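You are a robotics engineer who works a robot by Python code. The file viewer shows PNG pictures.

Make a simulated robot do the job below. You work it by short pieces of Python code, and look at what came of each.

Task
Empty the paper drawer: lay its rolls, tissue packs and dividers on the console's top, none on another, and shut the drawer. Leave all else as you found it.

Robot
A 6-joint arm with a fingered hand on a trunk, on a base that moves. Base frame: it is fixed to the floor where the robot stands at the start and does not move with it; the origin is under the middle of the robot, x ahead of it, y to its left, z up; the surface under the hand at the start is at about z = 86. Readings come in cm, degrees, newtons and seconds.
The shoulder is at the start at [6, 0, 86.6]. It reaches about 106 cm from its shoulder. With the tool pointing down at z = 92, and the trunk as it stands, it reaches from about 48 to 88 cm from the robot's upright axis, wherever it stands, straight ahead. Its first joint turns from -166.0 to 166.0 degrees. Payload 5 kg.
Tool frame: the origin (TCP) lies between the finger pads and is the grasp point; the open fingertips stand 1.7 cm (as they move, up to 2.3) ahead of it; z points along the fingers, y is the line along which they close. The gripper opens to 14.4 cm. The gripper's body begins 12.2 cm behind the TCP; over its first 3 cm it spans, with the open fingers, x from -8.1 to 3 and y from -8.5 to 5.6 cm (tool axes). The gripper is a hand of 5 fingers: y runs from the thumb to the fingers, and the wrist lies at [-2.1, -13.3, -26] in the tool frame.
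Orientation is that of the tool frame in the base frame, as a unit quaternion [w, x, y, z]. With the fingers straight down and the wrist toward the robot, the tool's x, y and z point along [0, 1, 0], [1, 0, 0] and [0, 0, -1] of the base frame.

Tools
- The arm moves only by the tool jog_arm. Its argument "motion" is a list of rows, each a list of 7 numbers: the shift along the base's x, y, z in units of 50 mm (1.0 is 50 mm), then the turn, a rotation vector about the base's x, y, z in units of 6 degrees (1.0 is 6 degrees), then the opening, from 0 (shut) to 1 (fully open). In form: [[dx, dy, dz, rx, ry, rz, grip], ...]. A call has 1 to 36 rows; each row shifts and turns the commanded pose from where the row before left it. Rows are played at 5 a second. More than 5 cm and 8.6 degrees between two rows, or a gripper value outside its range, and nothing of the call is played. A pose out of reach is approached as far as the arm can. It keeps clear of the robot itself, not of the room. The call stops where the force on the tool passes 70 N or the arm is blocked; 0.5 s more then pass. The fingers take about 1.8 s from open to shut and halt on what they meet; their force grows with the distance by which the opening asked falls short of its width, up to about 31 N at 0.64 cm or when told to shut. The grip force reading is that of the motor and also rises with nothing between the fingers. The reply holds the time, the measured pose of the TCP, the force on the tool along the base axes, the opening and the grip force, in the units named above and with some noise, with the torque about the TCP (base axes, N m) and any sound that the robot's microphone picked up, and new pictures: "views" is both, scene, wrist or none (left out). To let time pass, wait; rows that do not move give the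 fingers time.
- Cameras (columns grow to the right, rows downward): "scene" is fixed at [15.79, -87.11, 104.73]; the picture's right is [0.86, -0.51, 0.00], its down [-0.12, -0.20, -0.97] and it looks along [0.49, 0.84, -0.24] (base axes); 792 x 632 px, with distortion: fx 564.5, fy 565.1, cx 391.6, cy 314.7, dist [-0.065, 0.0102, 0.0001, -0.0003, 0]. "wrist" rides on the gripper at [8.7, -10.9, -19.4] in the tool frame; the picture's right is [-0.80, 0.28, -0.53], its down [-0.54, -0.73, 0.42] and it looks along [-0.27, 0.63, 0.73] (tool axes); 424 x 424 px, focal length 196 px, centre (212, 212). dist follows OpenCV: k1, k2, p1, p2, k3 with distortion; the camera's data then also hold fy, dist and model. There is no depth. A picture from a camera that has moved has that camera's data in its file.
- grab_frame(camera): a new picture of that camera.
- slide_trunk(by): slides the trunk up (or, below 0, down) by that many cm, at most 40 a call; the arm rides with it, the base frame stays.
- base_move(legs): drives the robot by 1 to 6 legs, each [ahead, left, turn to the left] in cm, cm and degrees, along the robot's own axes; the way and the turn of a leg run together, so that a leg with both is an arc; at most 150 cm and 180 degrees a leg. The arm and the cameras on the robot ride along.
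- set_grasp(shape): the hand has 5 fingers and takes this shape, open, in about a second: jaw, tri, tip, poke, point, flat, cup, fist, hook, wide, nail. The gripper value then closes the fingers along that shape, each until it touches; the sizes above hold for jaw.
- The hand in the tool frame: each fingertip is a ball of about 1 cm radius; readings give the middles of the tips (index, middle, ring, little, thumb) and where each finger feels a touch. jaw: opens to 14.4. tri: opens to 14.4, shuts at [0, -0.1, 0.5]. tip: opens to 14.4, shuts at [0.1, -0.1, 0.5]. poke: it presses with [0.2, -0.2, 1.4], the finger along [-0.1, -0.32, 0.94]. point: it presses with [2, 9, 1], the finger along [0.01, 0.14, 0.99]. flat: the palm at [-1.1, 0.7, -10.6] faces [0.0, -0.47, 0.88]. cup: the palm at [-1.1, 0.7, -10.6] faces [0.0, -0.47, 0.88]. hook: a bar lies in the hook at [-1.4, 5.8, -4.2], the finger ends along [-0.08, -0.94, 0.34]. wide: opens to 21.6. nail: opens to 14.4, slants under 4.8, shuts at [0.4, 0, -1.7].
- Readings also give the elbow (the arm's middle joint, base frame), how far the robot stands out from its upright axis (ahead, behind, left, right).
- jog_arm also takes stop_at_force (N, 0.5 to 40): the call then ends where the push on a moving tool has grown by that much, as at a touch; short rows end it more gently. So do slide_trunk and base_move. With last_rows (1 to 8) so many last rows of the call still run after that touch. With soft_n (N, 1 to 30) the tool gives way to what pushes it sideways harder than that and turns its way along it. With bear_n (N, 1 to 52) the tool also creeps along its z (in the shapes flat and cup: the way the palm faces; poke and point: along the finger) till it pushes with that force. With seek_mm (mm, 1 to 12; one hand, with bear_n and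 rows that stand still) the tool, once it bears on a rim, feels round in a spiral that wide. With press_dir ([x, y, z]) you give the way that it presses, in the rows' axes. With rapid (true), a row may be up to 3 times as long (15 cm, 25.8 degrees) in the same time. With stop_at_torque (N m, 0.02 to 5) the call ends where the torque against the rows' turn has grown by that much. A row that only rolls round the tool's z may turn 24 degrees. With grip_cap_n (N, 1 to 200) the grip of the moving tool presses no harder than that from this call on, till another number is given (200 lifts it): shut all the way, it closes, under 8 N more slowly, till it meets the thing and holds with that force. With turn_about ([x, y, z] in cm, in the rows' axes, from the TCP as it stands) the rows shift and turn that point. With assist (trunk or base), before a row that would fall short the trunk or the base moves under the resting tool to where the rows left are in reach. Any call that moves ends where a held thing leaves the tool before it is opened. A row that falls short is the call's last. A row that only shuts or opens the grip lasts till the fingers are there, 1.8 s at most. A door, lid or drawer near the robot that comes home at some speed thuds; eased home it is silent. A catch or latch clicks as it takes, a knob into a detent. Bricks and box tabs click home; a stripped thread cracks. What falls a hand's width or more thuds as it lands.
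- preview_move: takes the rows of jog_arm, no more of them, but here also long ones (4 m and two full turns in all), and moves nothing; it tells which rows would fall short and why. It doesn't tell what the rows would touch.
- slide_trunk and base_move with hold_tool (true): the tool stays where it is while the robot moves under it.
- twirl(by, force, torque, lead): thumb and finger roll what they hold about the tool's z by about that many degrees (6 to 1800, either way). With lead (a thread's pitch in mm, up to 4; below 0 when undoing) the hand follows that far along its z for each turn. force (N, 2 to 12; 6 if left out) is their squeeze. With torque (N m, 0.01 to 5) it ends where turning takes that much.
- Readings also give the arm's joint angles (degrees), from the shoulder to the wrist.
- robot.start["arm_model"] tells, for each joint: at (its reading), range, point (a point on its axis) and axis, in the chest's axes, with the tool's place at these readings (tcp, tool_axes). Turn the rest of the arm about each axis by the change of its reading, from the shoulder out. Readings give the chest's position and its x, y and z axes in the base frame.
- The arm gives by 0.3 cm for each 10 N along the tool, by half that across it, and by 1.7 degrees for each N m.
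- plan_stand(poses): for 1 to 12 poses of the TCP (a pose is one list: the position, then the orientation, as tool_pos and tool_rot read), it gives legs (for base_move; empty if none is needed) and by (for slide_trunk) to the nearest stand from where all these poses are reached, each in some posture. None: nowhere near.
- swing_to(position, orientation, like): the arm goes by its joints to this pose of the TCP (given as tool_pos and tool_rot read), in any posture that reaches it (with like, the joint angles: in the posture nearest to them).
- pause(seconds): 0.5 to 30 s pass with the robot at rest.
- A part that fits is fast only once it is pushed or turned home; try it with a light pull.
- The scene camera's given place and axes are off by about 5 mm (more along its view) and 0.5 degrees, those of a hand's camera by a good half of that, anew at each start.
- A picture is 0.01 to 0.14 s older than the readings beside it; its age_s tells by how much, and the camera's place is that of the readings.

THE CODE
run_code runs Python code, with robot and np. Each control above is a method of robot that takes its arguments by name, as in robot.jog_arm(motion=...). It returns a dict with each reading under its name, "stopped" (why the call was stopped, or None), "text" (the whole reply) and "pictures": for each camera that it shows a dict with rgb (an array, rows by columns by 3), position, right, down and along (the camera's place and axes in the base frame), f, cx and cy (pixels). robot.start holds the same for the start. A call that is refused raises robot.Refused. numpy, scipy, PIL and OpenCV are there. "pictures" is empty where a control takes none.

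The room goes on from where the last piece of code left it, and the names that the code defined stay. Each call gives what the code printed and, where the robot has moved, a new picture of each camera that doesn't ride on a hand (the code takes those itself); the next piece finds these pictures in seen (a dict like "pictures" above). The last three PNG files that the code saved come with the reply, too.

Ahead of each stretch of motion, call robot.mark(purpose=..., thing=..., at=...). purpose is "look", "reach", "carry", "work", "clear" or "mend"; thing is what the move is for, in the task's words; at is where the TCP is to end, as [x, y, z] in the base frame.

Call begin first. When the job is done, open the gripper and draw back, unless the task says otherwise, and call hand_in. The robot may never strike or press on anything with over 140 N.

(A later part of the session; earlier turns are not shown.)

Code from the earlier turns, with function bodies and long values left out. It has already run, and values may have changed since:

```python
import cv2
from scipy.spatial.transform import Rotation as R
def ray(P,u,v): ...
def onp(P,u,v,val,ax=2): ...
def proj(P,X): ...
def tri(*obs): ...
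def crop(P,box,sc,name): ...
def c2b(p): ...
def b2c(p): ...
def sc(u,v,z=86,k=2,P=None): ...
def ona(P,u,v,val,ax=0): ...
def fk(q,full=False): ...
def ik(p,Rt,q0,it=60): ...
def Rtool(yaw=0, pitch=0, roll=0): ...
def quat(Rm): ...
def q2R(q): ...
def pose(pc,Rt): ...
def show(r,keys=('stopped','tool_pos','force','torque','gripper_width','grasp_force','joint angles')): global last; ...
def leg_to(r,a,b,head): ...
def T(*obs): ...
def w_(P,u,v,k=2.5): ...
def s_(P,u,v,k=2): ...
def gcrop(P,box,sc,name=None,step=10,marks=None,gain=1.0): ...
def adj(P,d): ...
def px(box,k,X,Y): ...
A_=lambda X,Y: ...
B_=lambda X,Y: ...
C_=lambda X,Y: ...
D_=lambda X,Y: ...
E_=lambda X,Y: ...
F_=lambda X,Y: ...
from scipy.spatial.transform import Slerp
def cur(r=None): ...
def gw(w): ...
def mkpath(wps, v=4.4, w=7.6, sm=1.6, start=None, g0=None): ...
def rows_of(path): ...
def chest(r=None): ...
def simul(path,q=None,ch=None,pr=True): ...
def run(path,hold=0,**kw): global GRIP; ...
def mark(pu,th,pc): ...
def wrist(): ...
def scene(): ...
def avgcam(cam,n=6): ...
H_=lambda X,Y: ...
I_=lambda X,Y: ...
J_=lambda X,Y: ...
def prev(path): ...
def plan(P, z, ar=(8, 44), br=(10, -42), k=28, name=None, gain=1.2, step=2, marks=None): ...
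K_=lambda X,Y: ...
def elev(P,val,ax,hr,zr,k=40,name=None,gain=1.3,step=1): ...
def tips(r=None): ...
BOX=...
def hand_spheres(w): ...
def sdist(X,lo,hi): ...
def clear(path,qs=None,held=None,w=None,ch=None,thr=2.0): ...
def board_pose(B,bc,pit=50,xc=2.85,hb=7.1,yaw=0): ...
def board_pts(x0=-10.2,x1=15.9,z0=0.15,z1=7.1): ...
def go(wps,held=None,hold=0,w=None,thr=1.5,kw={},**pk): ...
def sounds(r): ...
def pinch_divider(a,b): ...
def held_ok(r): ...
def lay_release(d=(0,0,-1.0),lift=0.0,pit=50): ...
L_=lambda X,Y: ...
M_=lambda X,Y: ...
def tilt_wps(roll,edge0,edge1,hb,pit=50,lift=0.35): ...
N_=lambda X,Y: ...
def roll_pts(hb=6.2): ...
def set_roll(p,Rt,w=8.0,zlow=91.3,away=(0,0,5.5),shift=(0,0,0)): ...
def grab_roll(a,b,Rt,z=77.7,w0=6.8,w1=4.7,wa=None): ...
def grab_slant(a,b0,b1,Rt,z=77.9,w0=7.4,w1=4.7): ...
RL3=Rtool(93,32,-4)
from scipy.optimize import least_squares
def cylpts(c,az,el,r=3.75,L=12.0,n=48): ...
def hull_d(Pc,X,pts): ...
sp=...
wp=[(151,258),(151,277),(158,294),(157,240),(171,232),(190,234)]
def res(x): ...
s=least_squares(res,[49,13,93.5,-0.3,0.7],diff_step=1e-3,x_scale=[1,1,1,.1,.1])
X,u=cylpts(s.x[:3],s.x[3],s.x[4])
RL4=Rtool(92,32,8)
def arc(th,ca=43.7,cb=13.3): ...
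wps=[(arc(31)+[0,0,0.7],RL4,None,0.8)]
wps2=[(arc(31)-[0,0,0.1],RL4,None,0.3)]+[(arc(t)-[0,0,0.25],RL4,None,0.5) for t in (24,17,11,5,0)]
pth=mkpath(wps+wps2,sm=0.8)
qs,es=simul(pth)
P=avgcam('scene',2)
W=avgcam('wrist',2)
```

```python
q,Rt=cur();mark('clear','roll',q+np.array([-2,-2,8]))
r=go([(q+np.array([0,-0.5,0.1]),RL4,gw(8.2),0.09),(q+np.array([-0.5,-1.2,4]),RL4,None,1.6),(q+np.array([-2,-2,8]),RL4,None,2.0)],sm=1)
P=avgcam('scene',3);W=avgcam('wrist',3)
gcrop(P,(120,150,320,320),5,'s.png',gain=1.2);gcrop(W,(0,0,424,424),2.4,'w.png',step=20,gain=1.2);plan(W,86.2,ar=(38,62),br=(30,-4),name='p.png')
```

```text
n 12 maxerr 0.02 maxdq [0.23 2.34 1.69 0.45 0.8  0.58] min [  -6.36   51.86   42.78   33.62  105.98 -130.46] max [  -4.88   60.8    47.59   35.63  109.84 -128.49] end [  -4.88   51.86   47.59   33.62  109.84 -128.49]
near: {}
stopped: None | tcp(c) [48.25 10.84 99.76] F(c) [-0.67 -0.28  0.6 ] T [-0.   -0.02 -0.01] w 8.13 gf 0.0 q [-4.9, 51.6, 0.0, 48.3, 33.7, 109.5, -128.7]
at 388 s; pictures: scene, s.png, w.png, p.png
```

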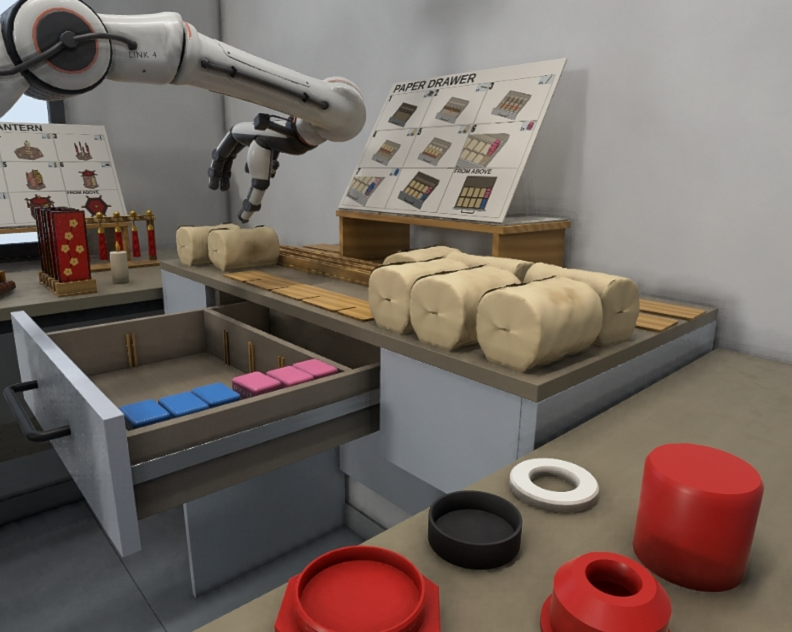

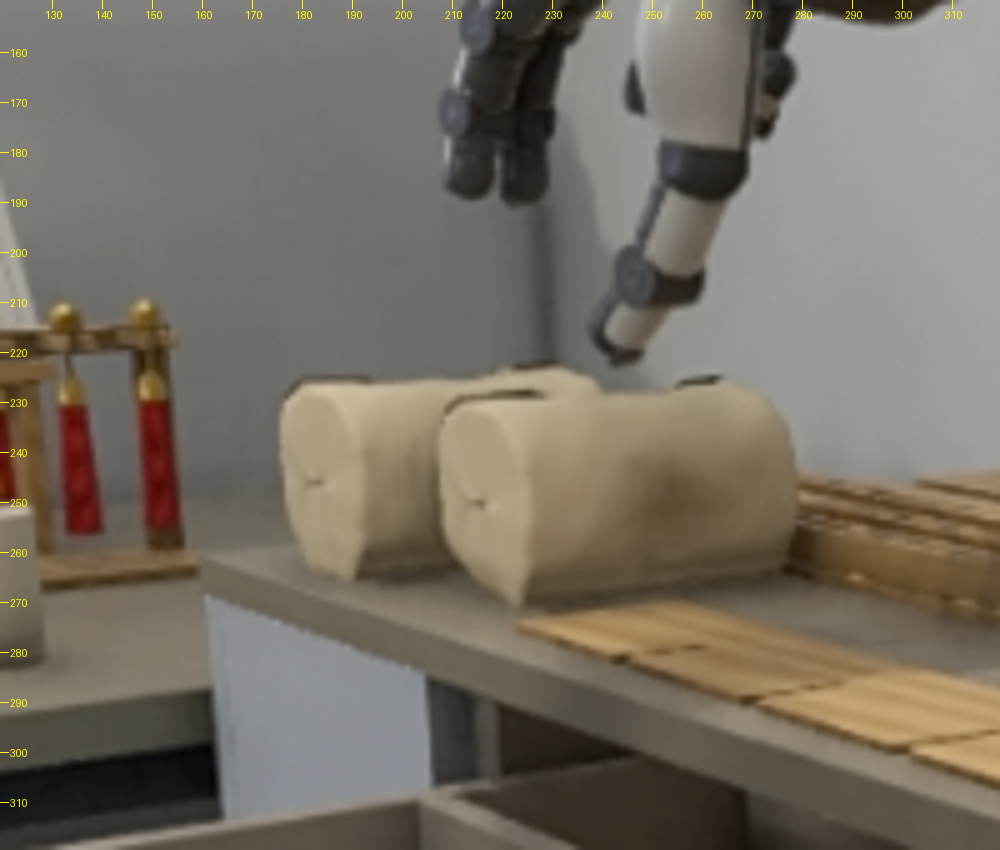

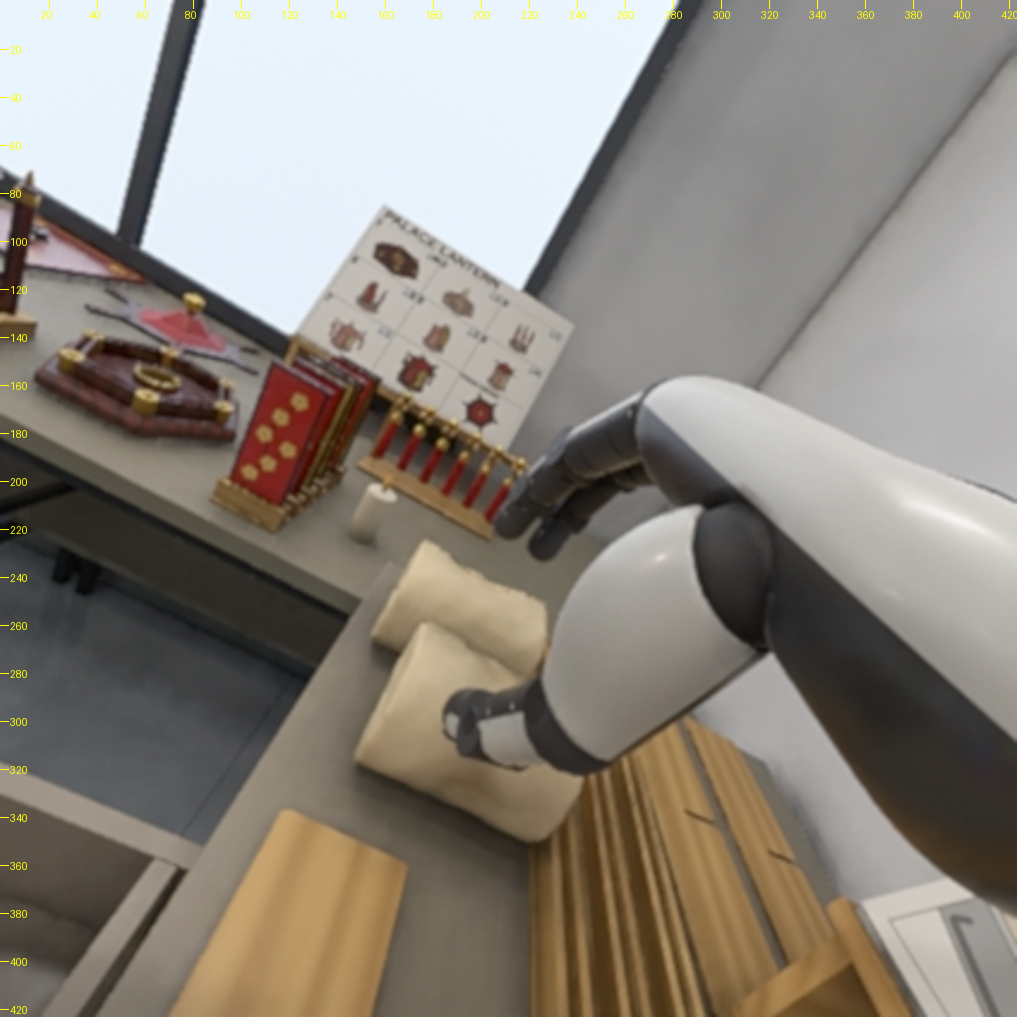

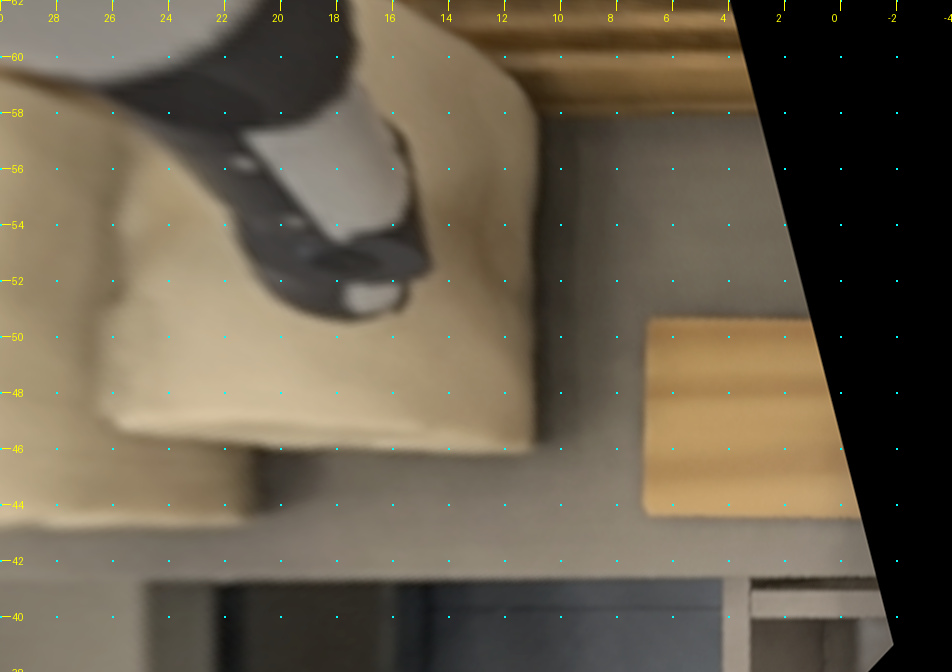

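```python
print(b2c(onp(P,223,271,86.14)),b2c(onp(P,276,264,86.14)),T((P,223,271),(W,149,317)))
P=avgcam('scene',8)
elev(P,10.6,1,(42,62),(84,96),k=45,name='s.png');elev(W,10.6,1,(42,62),(84,96),k=45,name='w.png');gcrop(P,(240,230,310,285),14,'p.png',gain=1.4)
```

```text
[46.13 11.43 86.14] [58.43 12.46 86.14] (array([46.11, 11.11, 86.16]), [0.12, 0.12])
at 388 s; pictures: s.png, w.png, p.png
```

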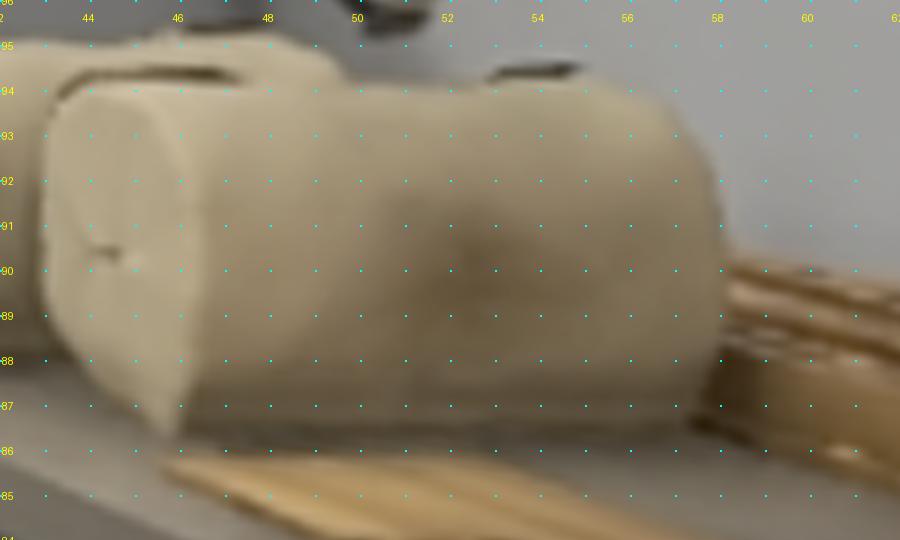

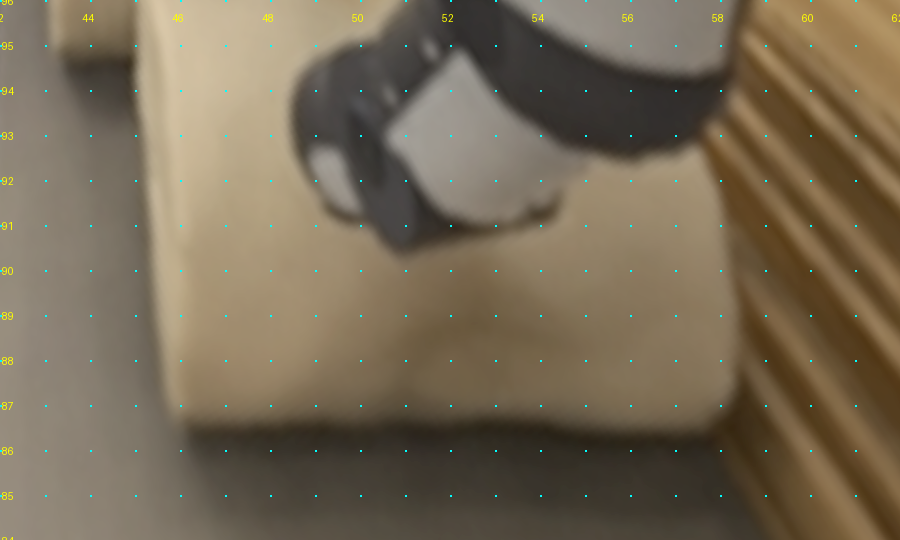

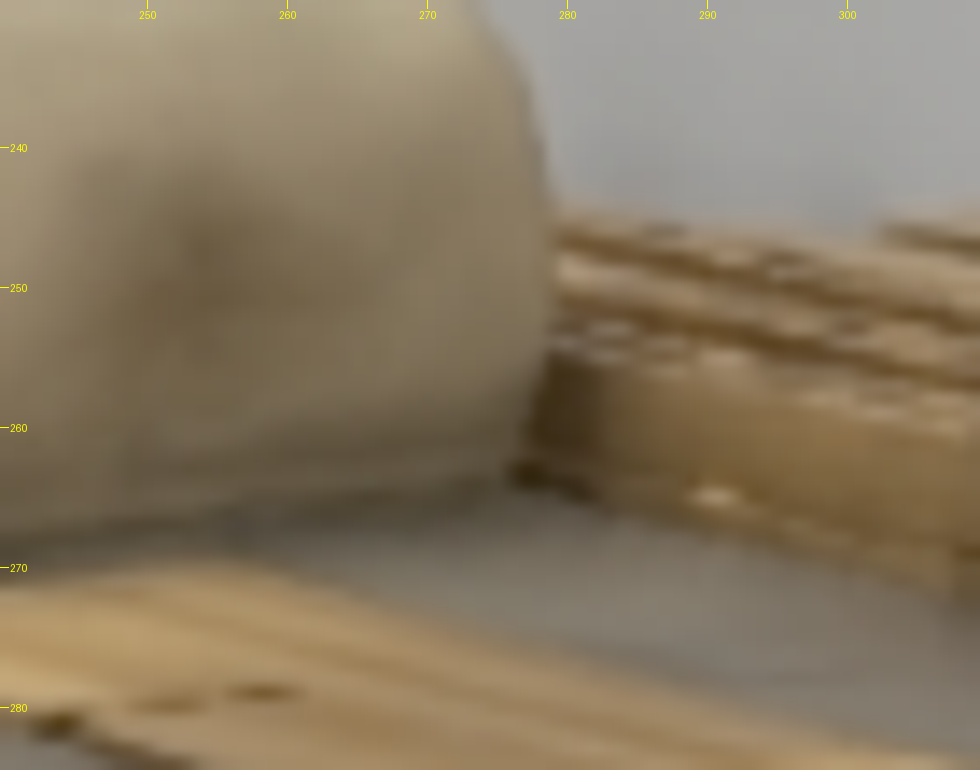

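```python
BOX['roll8']=([45.8,10,86],[58,18.3,94.2])
RP=Rtool(-90,11)
mark('reach','tissue pack',[28.5,-34.0,78.3])
r=robot.set_grasp(shape='tip');GRIP=1.0;show(r)
wps=[([42,-2,101],Rtool(55,12,3),gw(11)),([36,-14,99],Rtool(0,-8),gw(9)),([31,-27,93],Rtool(-55,4),gw(7.4)),([28.5,-34.0,85.5],RP,gw(7.4))]
r=go(wps,sm=2.5,hold=1)
P=avgcam('scene',6);W=avgcam('wrist',6)
gcrop(P,(100,300,380,460),4,'s.png',gain=1.2);gcrop(W,(0,0,424,424),2.4,'w.png',step=20,gain=1.2)
plan(W,80.95,ar=(10,42),br=(-22,-44),k=34,name='p.png',step=1);print(tips(),r['fingertips'])
```

```text
stopped: None | tcp(c) [48.25 10.84 99.76] F(c) [-0.31 -0.04 -0.2 ] T [-0.01 -0.02 -0.03] w 13.32 gf 0.1 q [-4.9, 51.7, 0.0, 48.3, 33.6, 109.5, -128.7]
n 29 maxerr 0.01 maxdq [ 1.02  7.49 10.12  8.69  8.13 12.56] min [  -6.85   -8.7    47.9   -76.01   46.86 -128.53] max [ -0.88  51.99 126.58  38.66 109.52 104.21] end [ -5.31   9.55 122.57 -76.01  78.62 104.21]
near: {}
stopped: None | tcp(c) [ 28.44 -33.83  85.84] F(c) [-0.07 -1.41 -0.8 ] T [ 0.06 -0.03 -0.03] w 7.4 gf 0.0 q [-5.6, 9.3, 0.0, 122.6, -76.2, 79.1, 103.7]
[[ 28.49 -38.45  86.2 ]
 [ 27.1  -32.11  92.2 ]
 [ 24.95 -31.36  93.32]
 [ 23.35 -31.05  94.29]
 [ 28.34 -29.13  84.43]] [[0.02, 4.6, 0.55], [-1.35, -0.45, -6.57], [-3.5, -0.98, -7.81], [-5.1, -1.11, -8.82], [-0.06, -4.88, 0.46]]
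at 395 s; pictures: scene, s.png, w.png, p.png
```

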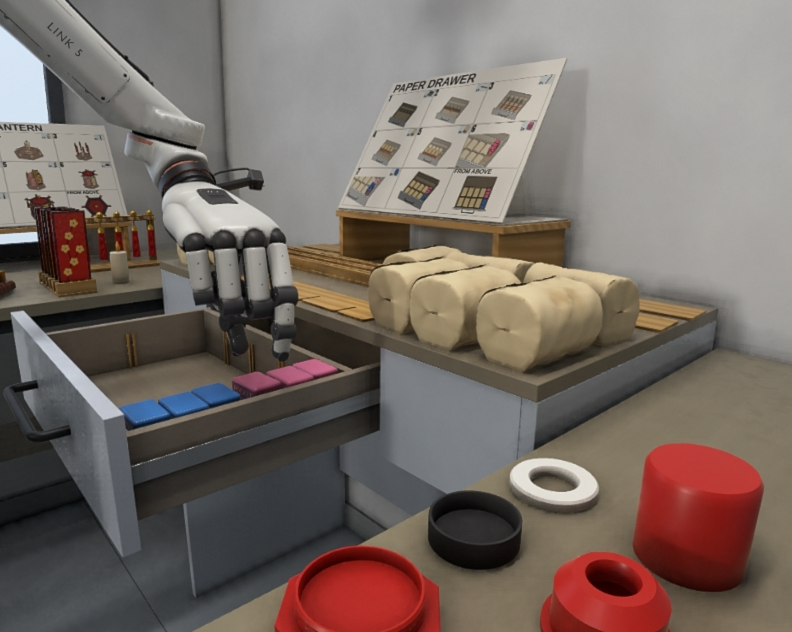

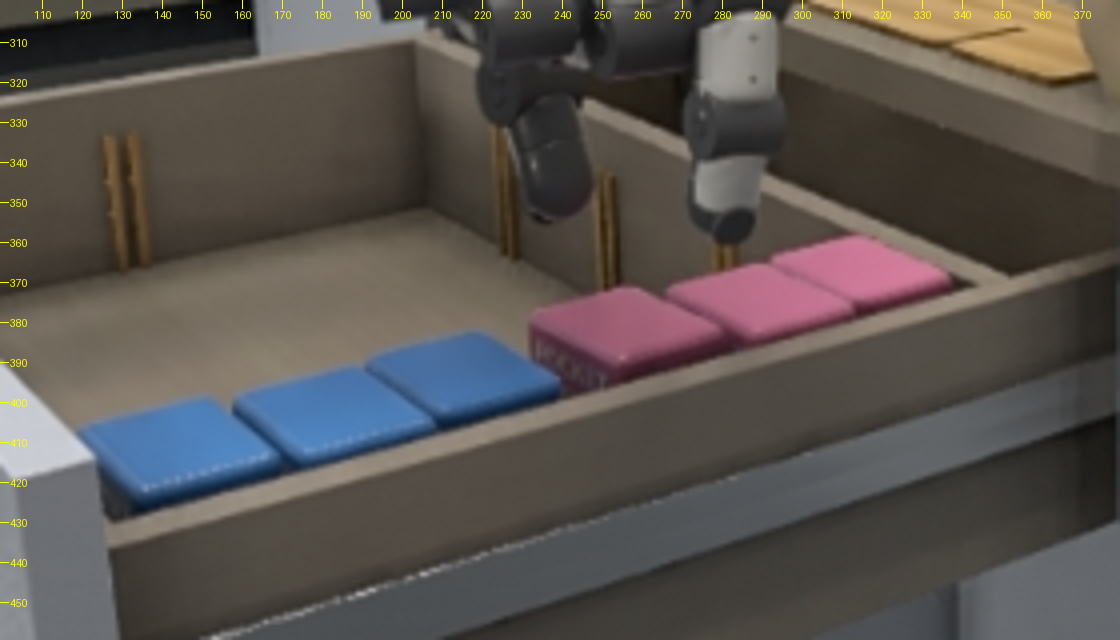

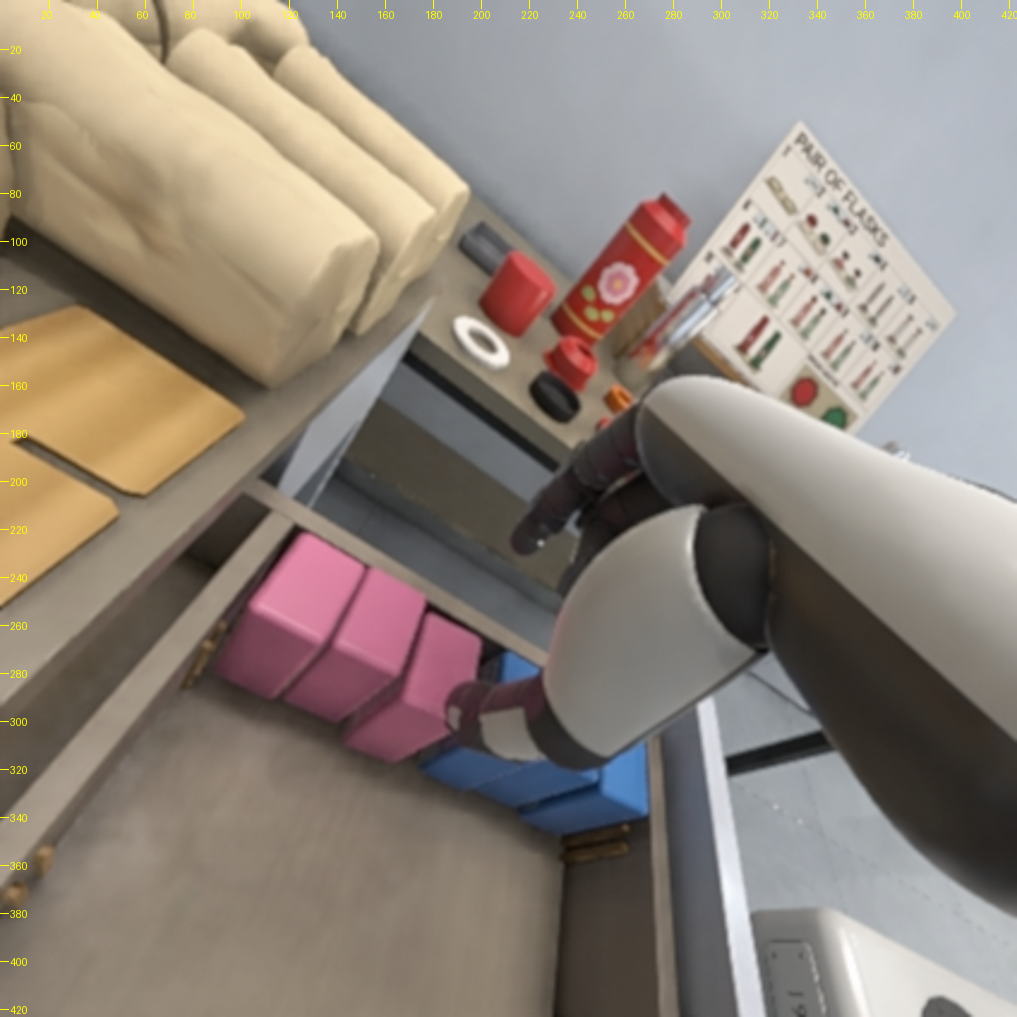

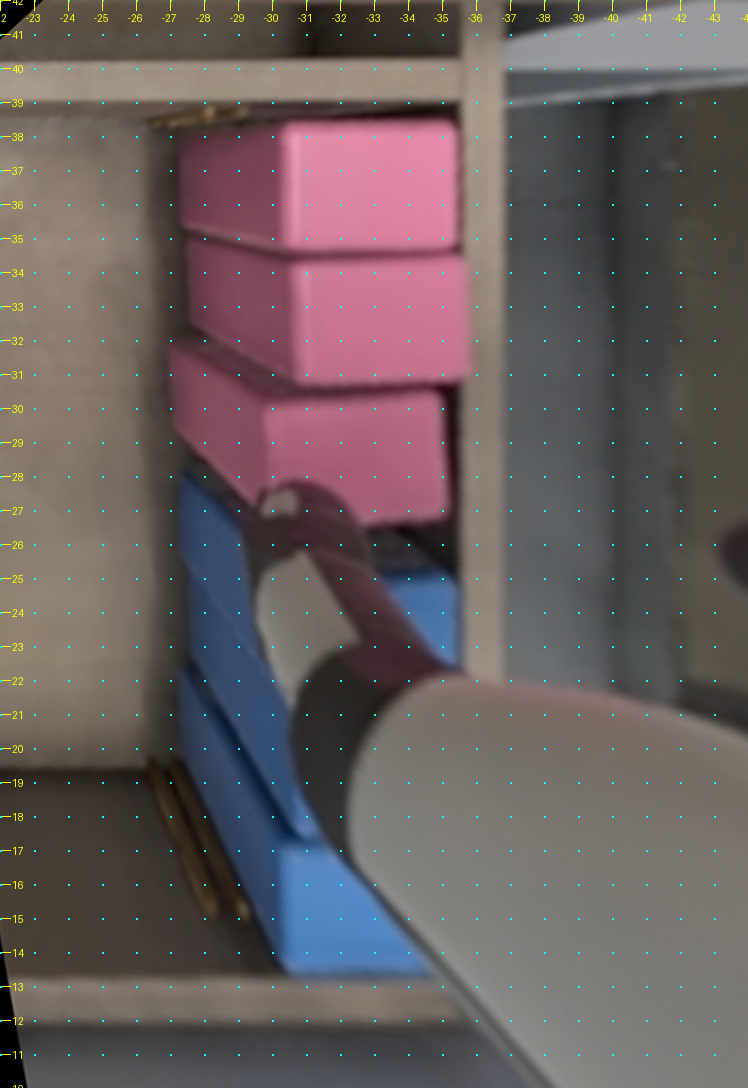

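```python
a=28.5
r=run(mkpath([([a,-33.35,82.5],RP,gw(8.2),1.2),([a,-33.35,78.7],RP,None,0.5)],sm=0.6),stop_at_force=6);print(tips()[[0,4]])
mark('work','tissue pack',[a,-33,82])
r=run(mkpath([([a,-33.8,78.7],RP,gw(7.4),0.2)],sm=0.3));print(tips()[[0,4]])
r=robot.jog_arm(motion=[[0,0,0,0,0,0,gw(4.0)]]*3,grip_cap_n=8);GRIP=gw(4.0);show(r);print(tips()[[0,4]]);print(r['text'])
P=avgcam('scene',3);W=avgcam('wrist',3)
gcrop(P,(160,300,380,460),4.5,'s.png',gain=1.2);gcrop(W,(100,160,300,360),4.5,'w.png',step=20,gain=1.2)
```

```text
stopped: None | tcp(c) [ 28.58 -33.52  78.56] F(c) [-0.29  0.06 -0.5 ] T [-0.03  0.02 -0.01] w 8.15 gf 0.0 q [-5.9, 17.8, 0.0, 124.0, -77.2, 72.4, 115.5]
[[ 28.6  -38.65  78.97]
 [ 28.57 -28.56  77.23]]
stopped: None | tcp(c) [ 28.47 -33.74  78.93] F(c) [ 0.26 -0.25 -0.2 ] T [-0.02 -0.01  0.01] w 6.83 gf 0.2 q [-5.5, 17.2, 0.0, 124.3, -77.2, 72.2, 115.2]
[[ 28.48 -38.14  79.28]
 [ 28.46 -29.35  77.69]]
stopped: None | tcp(c) [ 28.48 -33.73  78.92] F(c) [-0.68 -0.89  1.  ] T [ 0.03 -0.01 -0.01] w 5.8 gf 8.1 q [-5.5, 17.3, 0.0, 124.2, -77.2, 72.2, 115.2]
[[ 28.45 -37.81  79.06]
 [ 28.47 -29.58  77.76]]
clock: 405.2
tool_pos: [34.39, -27.68, 78.92]
tool_rot: [0.093, 0.991, 0.094, 0.008]
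force: [-0.5, -1.0, 1.0]
mean force: [0.19, -0.18, 0.28]
torque: [0.03, 0.0, -0.01]
gripper_width: 5.8
grasp_force: 8.1
shape: tip
fingertips: [[-0.01, 4.03, 0.62], [-1.2, -0.28, -8.27], [-3.55, -0.68, -9.27], [-5.32, -0.69, -10.02], [-0.02, -4.3, 0.37]]
touch: [[0.0, 3.33, 0.36], -, -, -, [0.14, -3.3, 0.61]]
joint angles: [-5.5, 17.3, 0.0, 124.2, -77.2, 72.2, 115.2]
elbow: [1.41, -18.57, 131.43]
joints allow a turn about the tool's z of: [120.0, -80.0]
trunk travel left (down, up): [-39.9, 19.1]
robot x, y, heading: [-18.41, -23.88, 11.2]
stands out: [61.3, 31.9, 31.9, 31.9]
chest position: [-17.94, -23.75, 99.0]
chest axes: [[0.9815, 0.1917, -0.0008], [-0.1917, 0.9815, -0.0003], [0.0008, 0.0005, 1.0]]
at 407 s; pictures: scene, s.png, w.png
```

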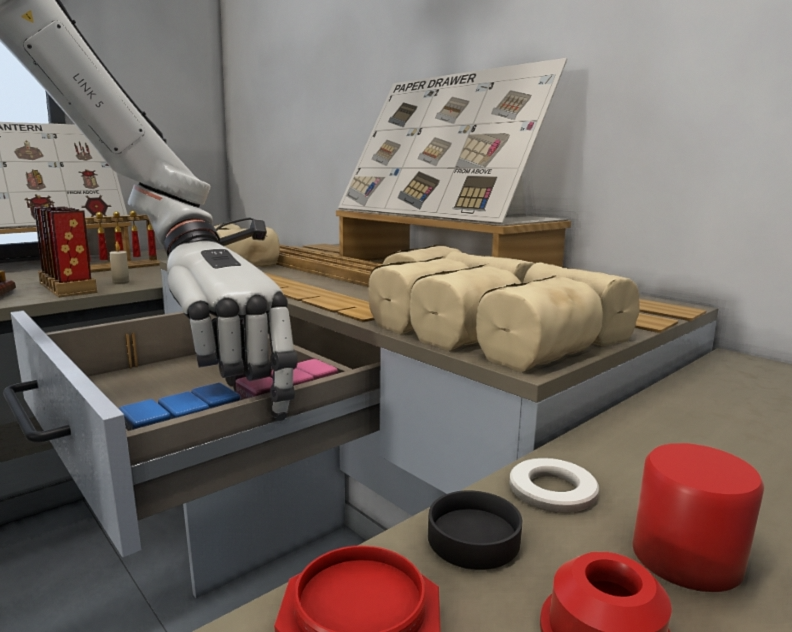

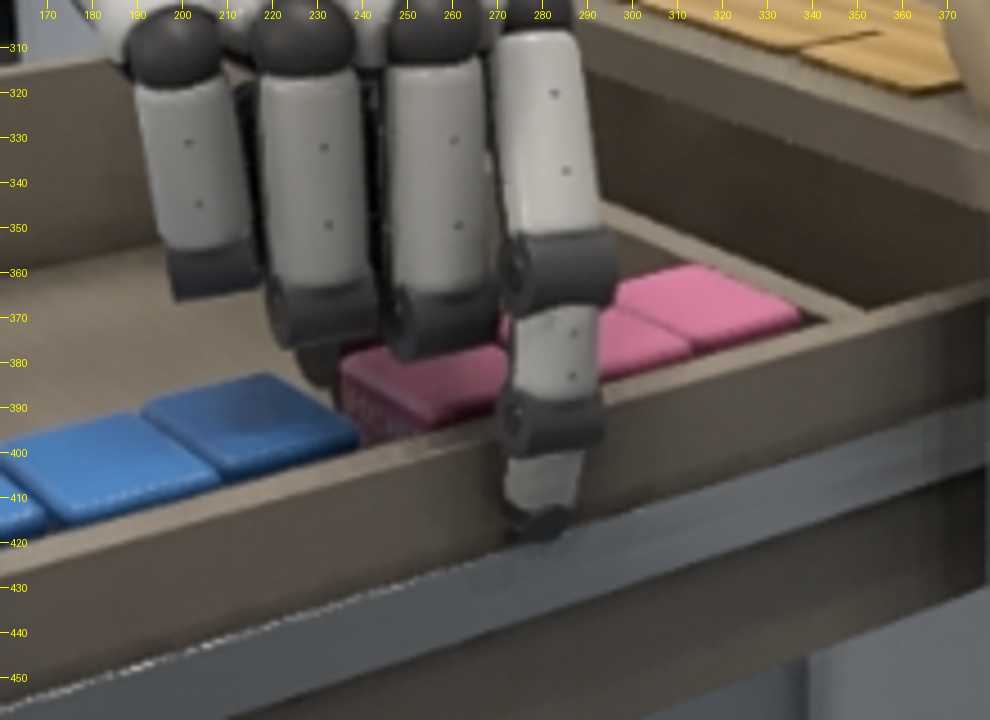

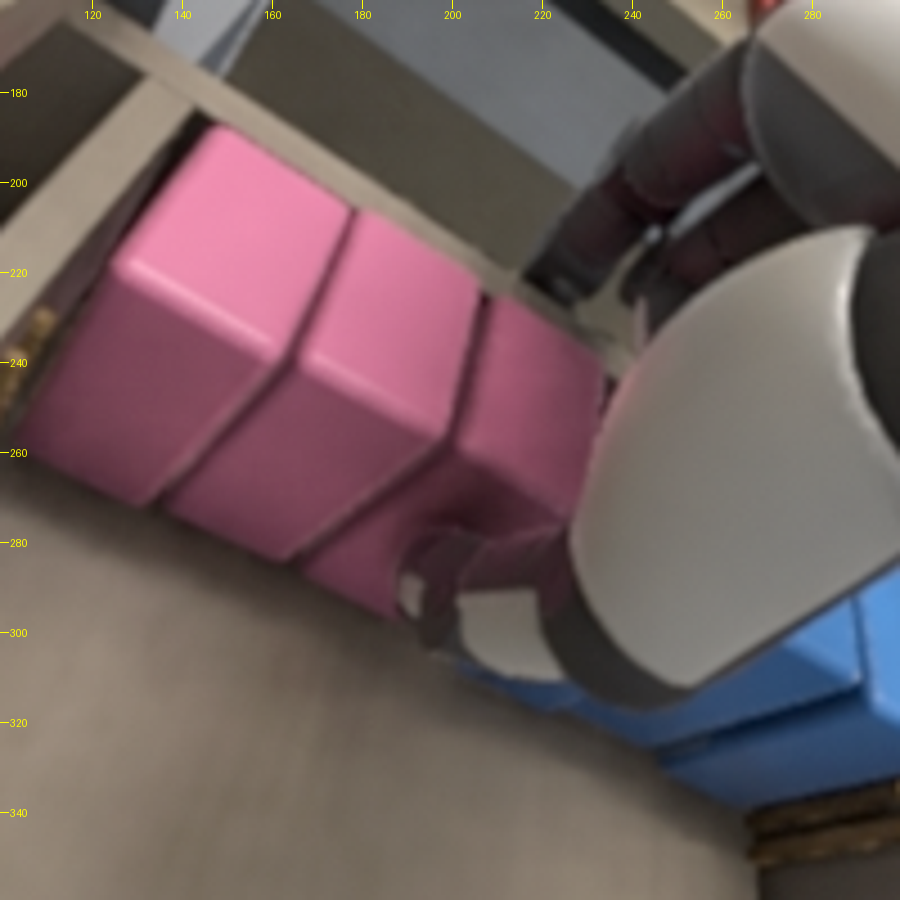

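```python
r=run(mkpath([([a,-34.0,79.0],RP,None,0.3),([a,-34.0,81.75],RP,None,0.35)],sm=0.5));print(tips()[[0,4]],[l for l in r['text'].split('\n') if l.startswith('touch')])
P=avgcam('scene',2);W=avgcam('wrist',2)
gcrop(P,(160,300,380,460),4.5,'s.png',gain=1.2);gcrop(W,(100,160,300,360),4.5,'w.png',step=20,gain=1.2)
```

```text
stopped: None | tcp(c) [ 28.56 -33.9   81.61] F(c) [ 0.2  7.3 -0.4] T [0.06 0.01 0.01] w 5.25 gf 7.5 q [-5.5, 13.8, 0.0, 123.9, -76.7, 74.7, 111.1]
[[ 28.59 -37.05  81.73]
 [ 28.55 -29.69  80.41]] ['touch: [[0.14, 2.31, 0.22], -, -, -, [-0.02, -3.33, 0.72]]']
at 412 s; pictures: scene, s.png, w.png
```

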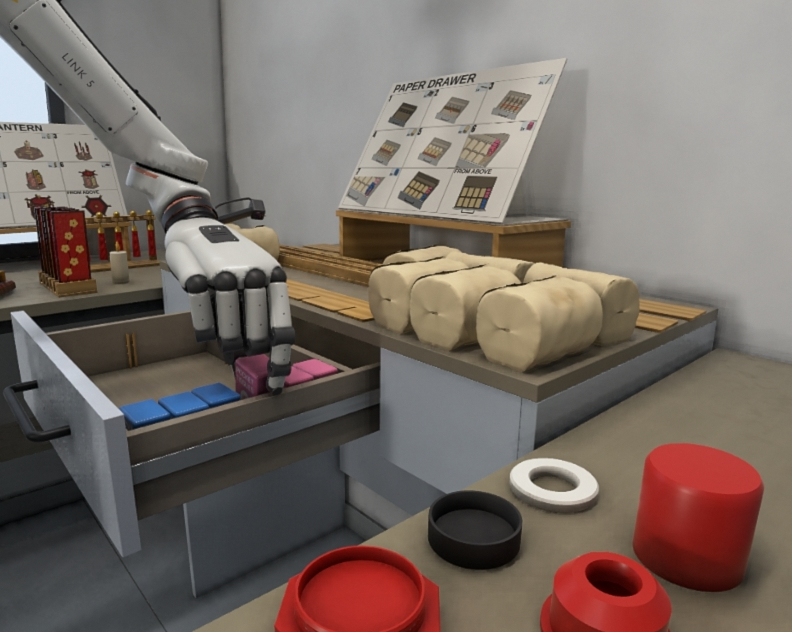

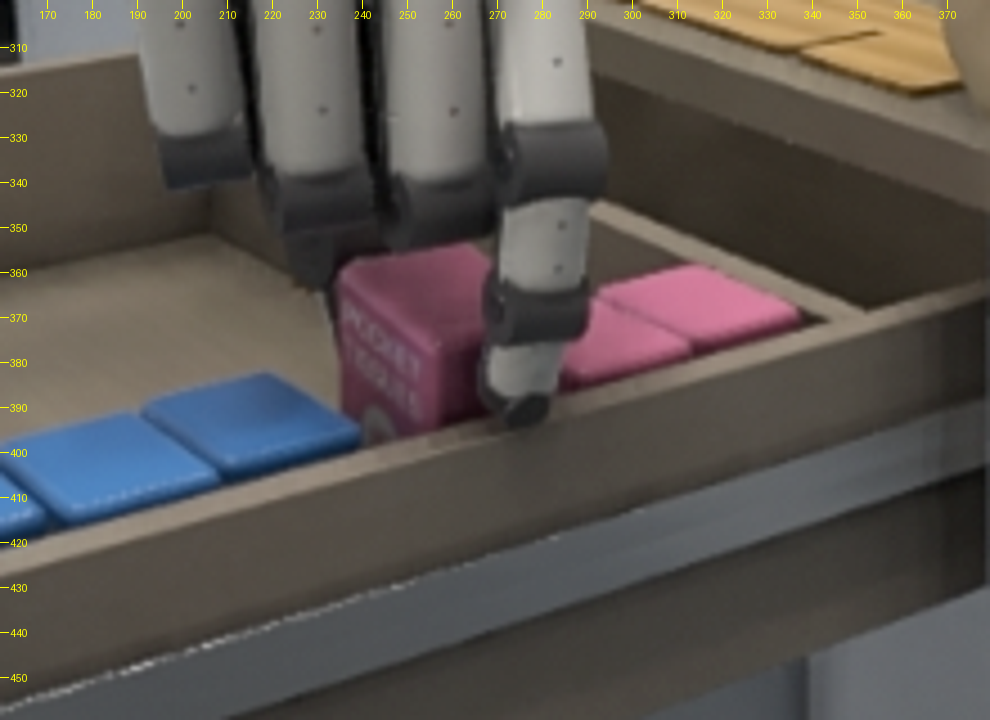

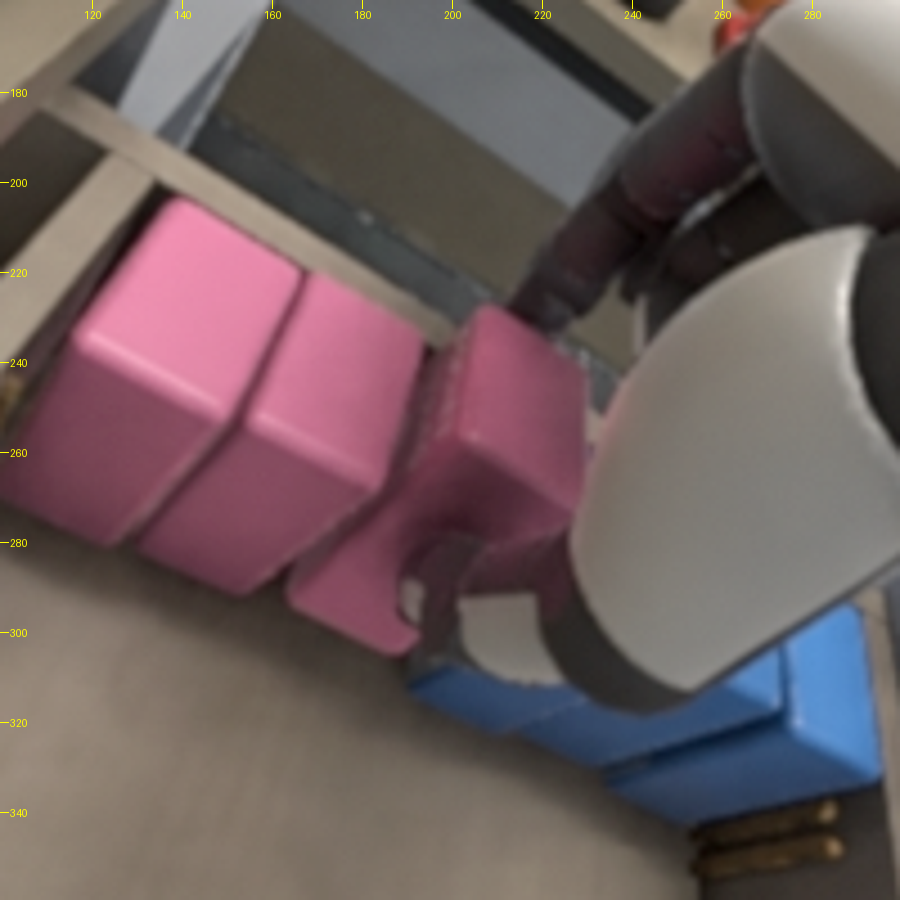

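```python
mark('carry','tissue pack',[54,6,92])
r=run(mkpath([([a,-33.3,81.9],RP,None,0.25),([a-0.2,-33.0,84],RP,None,0.7),([a-0.2,-32.5,90],RP,None,2.0)],sm=0.8),grip_cap_n=10);print(tips()[[0,4]],[l for l in r['text'].split('\n') if l.startswith('touch')])
P=avgcam('scene',3);W=avgcam('wrist',3)
gcrop(P,(160,260,380,440),4.5,'s.png',gain=1.2);gcrop(W,(100,160,300,360),4.5,'w.png',step=20,gain=1.2)
```

```text
stopped: None | tcp(c) [ 28.23 -32.61  90.1 ] F(c) [ 0.49 -0.1  -0.8 ] T [ 0.01 -0.01  0.03] w 5.27 gf 9.9 q [-7.4, 5.2, 0.0, 120.6, -76.0, 85.2, 97.4]
[[ 28.43 -35.89  90.29]
 [ 28.21 -28.88  88.97]] ['touch: [[0.07, 2.66, 0.17], -, -, -, [0.01, -3.1, 0.59]]']
at 414 s; pictures: scene, s.png, w.png
```

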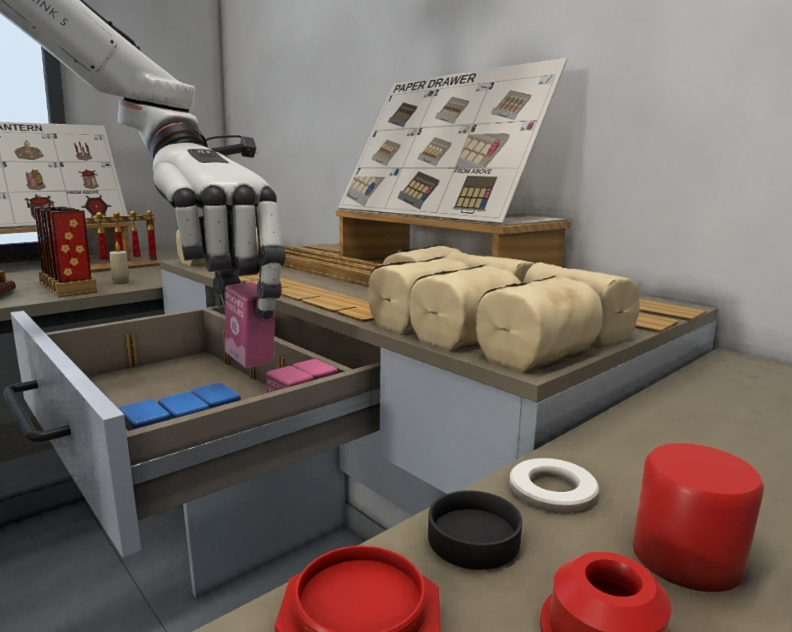

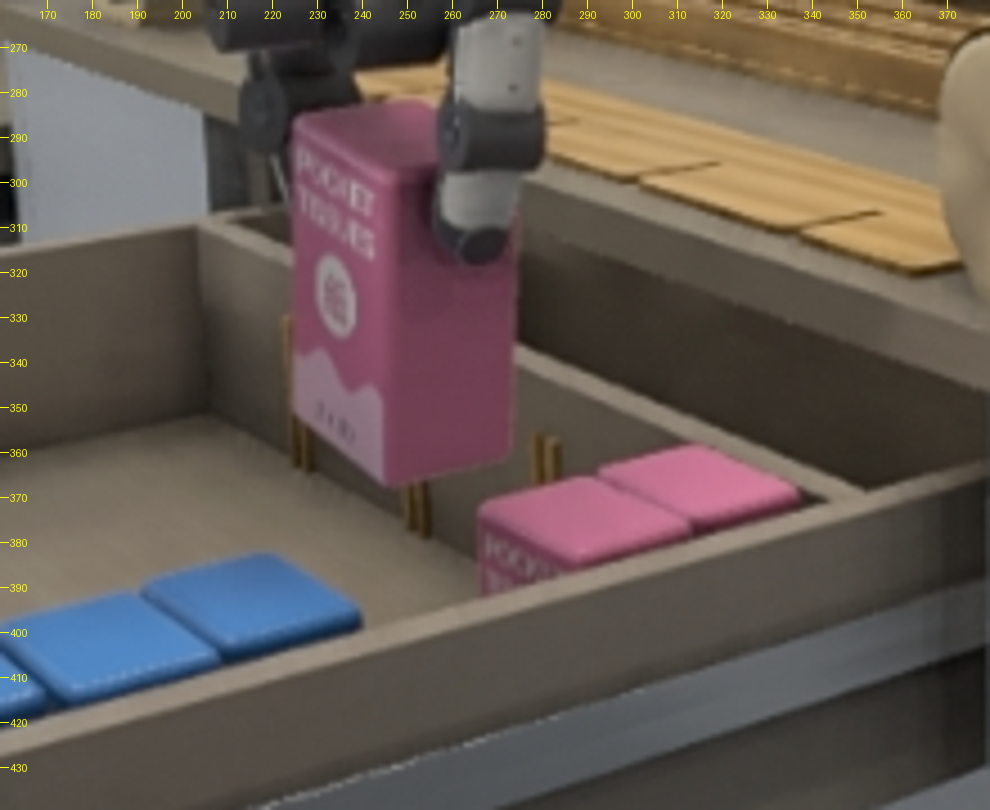

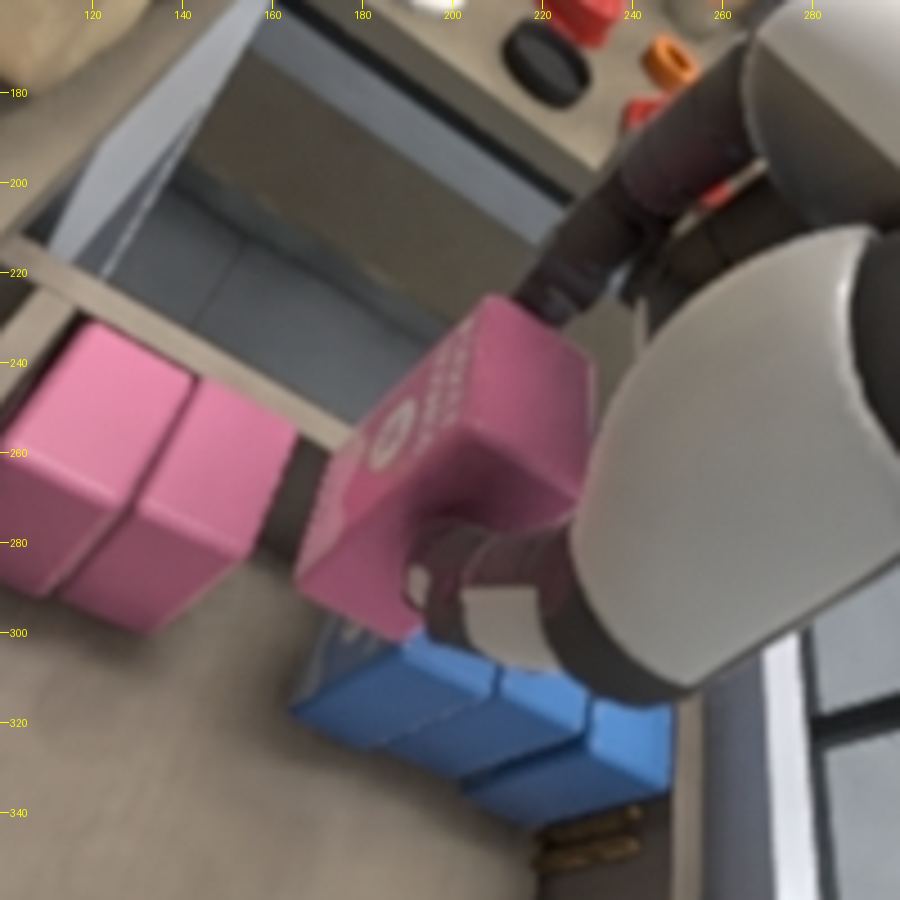

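```python
DIM=np.array([3.9,5.25,8.3])
def boxc(c,Rb,s,sh=0.15): return c+Rb@(np.array(s)*(DIM/2-sh))
def fitbox(obs,c0):
    def res(x):
        Rb=R.from_rotvec(x[3:]).as_matrix()
        return np.concatenate([(proj(Pc,c2b(boxc(x[:3],Rb,s))[None])[0]-np.array(uv)) for Pc,s,uv in obs])
    s=least_squares(res,np.r_[c0,0,0,0]);print('fit',s.x[:3].round(2),np.degrees(s.x[3:]).round(1),'rms',np.sqrt((s.fun**2).mean()).round(2))
    return s.x[:3],R.from_rotvec(s.x[3:]).as_matrix()
obs=[(P,(-1,1,1),(225,286)),(P,(-1,-1,1),(246,298)),(P,(1,1,1),(253,282)),(P,(-1,1,-1),(225,351)),(P,(-1,-1,-1),(245.5,367)),(P,(1,-1,-1),(272.5,361.5)),
     (W,(1,-1,1),(208.5,225.5)),(W,(1,1,1),(203,255)),(W,(1,1,-1),(165.5,288)),(W,(-1,1,-1),(189,301.5))]
c,Rb=fitbox(obs,[28.3,-32.4,88])
q,Rt=cur();HC=Rt.T@(c-q);HR=Rt.T@Rb;print(HC,HR)
def place_pose(a,b,HC,HR,yaw=90):
    Rw=R.from_euler('z',yaw,degrees=True).as_matrix();Rt=Rw@HR.T
    return np.array([a,b,86.14+DIM[2]/2])-Rt@HC,Rt
p,Rq=place_pose(54.2,6.0,HC,HR);print(p,Rq)
def packpts(HC,HR): return np.array([HC+HR@(np.array([i,j,k])*DIM/2) for i in(-1,1) for j in(-1,1) for k in(-1,1)])
wps=[([30,-30,96],Rt,None,3.0),([42,-12,98],R.from_euler('z',-35,degrees=True).as_matrix()@Rq,None),(p+[0,0,5],Rq,None),(p+[0,0,2.8],Rq,None,1.5),(p,Rq,None,1)]
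pth=mkpath(wps,sm=2);qs,es=simul(pth);clear(pth,qs,packpts(HC,HR),w=5.3)
for bb in (-10,-16,-21.5):
    p2,_=place_pose(54,bb,HC,HR);pth=mkpath([([30,-30,96],Rt,None,3.0),([42,(bb-30)/2,98],R.from_euler('z',-35,degrees=True).as_matrix()@Rq,None),(p2+[0,0,5],Rq,None),(p2,Rq,None,1)],sm=2);qs,es=simul(pth)
```

```text
fit [ 28.27 -32.29  87.89] [6.7 0.2 0.2] rms 0.67
[ 0.05 -0.74  2.1 ] [[ 1.    0.    0.  ]
 [ 0.   -0.95  0.31]
 [ 0.   -0.31 -0.95]]
[54.25  5.95 92.52] [[-0.    0.95  0.31]
 [ 1.    0.    0.  ]
 [ 0.    0.31 -0.95]]
n 21 maxerr 0.02 maxdq [2.84 3.81 4.86 4.94 6.22 5.68] min [-25.6    2.27  94.72 -81.67  25.34  65.47] max [ -7.35  23.03 120.87 -66.82  92.58  97.41] end [-25.38  23.03  96.66 -76.18  25.34  77.05]
near: {'rack/held': (1.3, 'held', 21), 'top/held': (0.0, 'held', 21), 'crossflat/held': (1.4, 'held', 21)}
n 22 maxerr 0.02 maxdq [ 1.55  3.34  3.92 11.25  7.95 11.88] min [-15.28  -1.14 104.52 -80.69   8.6   45.59] max [ -7.35  15.85 120.87 -46.95  92.28  97.41] end [ -8.71  15.85 106.83 -72.67   8.6   73.19]
n 22 maxerr 0.02 maxdq [ 1.76  3.41  3.94 23.36  8.52 24.72] min [-13.04  -2.06 105.58 -80.19   2.71  10.61] max [ -1.81  15.05 120.87 -13.71  92.23  97.41] end [ -1.81  15.05 107.92 -35.62   2.71  35.26]
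n 22 maxerr 0.02 maxdq [ 2.33  3.63  4.21 37.94  9.07 40.28] min [-11.58  -2.69 105.33 -79.73   5.   -65.22] max [  4.51  15.22 120.87  60.19  92.18  97.41] end [  4.5   15.22 107.68  60.19   5.   -65.22]
at 414 s; pictures: none, as the robot has not moved
```

```python
def carry_pack(a,b,yaw,HC,HR,hov=1.6):
    q,Rt=cur();p,Rq=place_pose(a,b,HC,HR,yaw);mark('carry','tissue pack',p)
    mid=Slerp([0,1],R.from_matrix([Rt,Rq]))(0.6).as_matrix()
    wps=[([q[0]+1.5,q[1]+2,96],Rt,None,3.0),([42,(b+q[1])/2,98.5],mid,None),(p+[-0.5,0,5.5],Rq,None),(p+[0,0,hov],Rq,None,1.5)]
    r=go(wps,held=packpts(HC,HR),w=5.3,sm=2,hold=1,thr=1.0);return p,Rq
def look_pack(name=None):
    global P,W
    P=avgcam('scene',4);W=avgcam('wrist',4);q,Rt=cur();X=q+packpts(HC,HR)@Rt.T
    uv=proj(P,c2b(X));u0,v0=uv.mean(0).astype(int)
    gcrop(P,(u0-70,v0-55,u0+70,v0+55),7,'s.png',gain=1.2,marks=uv);gcrop(W,(60,140,320,400),3.8,'w.png',step=20,gain=1.2,marks=proj(W,c2b(X)))
    plan(W,86.3,ar=(42,62),br=(q[1]+14,q[1]-14),k=32,step=1,name='p.png',marks=X[X[:,2]<X[:,2].mean()])
p,Rq=carry_pack(54.25,6.0,90,HC,HR);look_pack()
```

```text
n 19 maxerr 0.01 maxdq [2.58 3.65 4.31 3.76 6.19 4.73] min [-25.52   1.22  94.69 -78.04  26.2   64.56] max [ -7.35  22.07 120.87 -66.01  92.04  97.41] end [-25.36  22.07  95.63 -71.9   26.2   71.95]
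near: {}
stopped: None | tcp(c) [54.28  5.96 94.08] F(c) [-0.08  0.12 -0.8 ] T [-0.01 -0.02 -0.03] w 5.27 gf 10.5 q [-25.4, 22.0, 0.0, 95.7, -72.2, 26.3, 72.4]
at 419 s; pictures: scene, s.png, w.png, p.png
```

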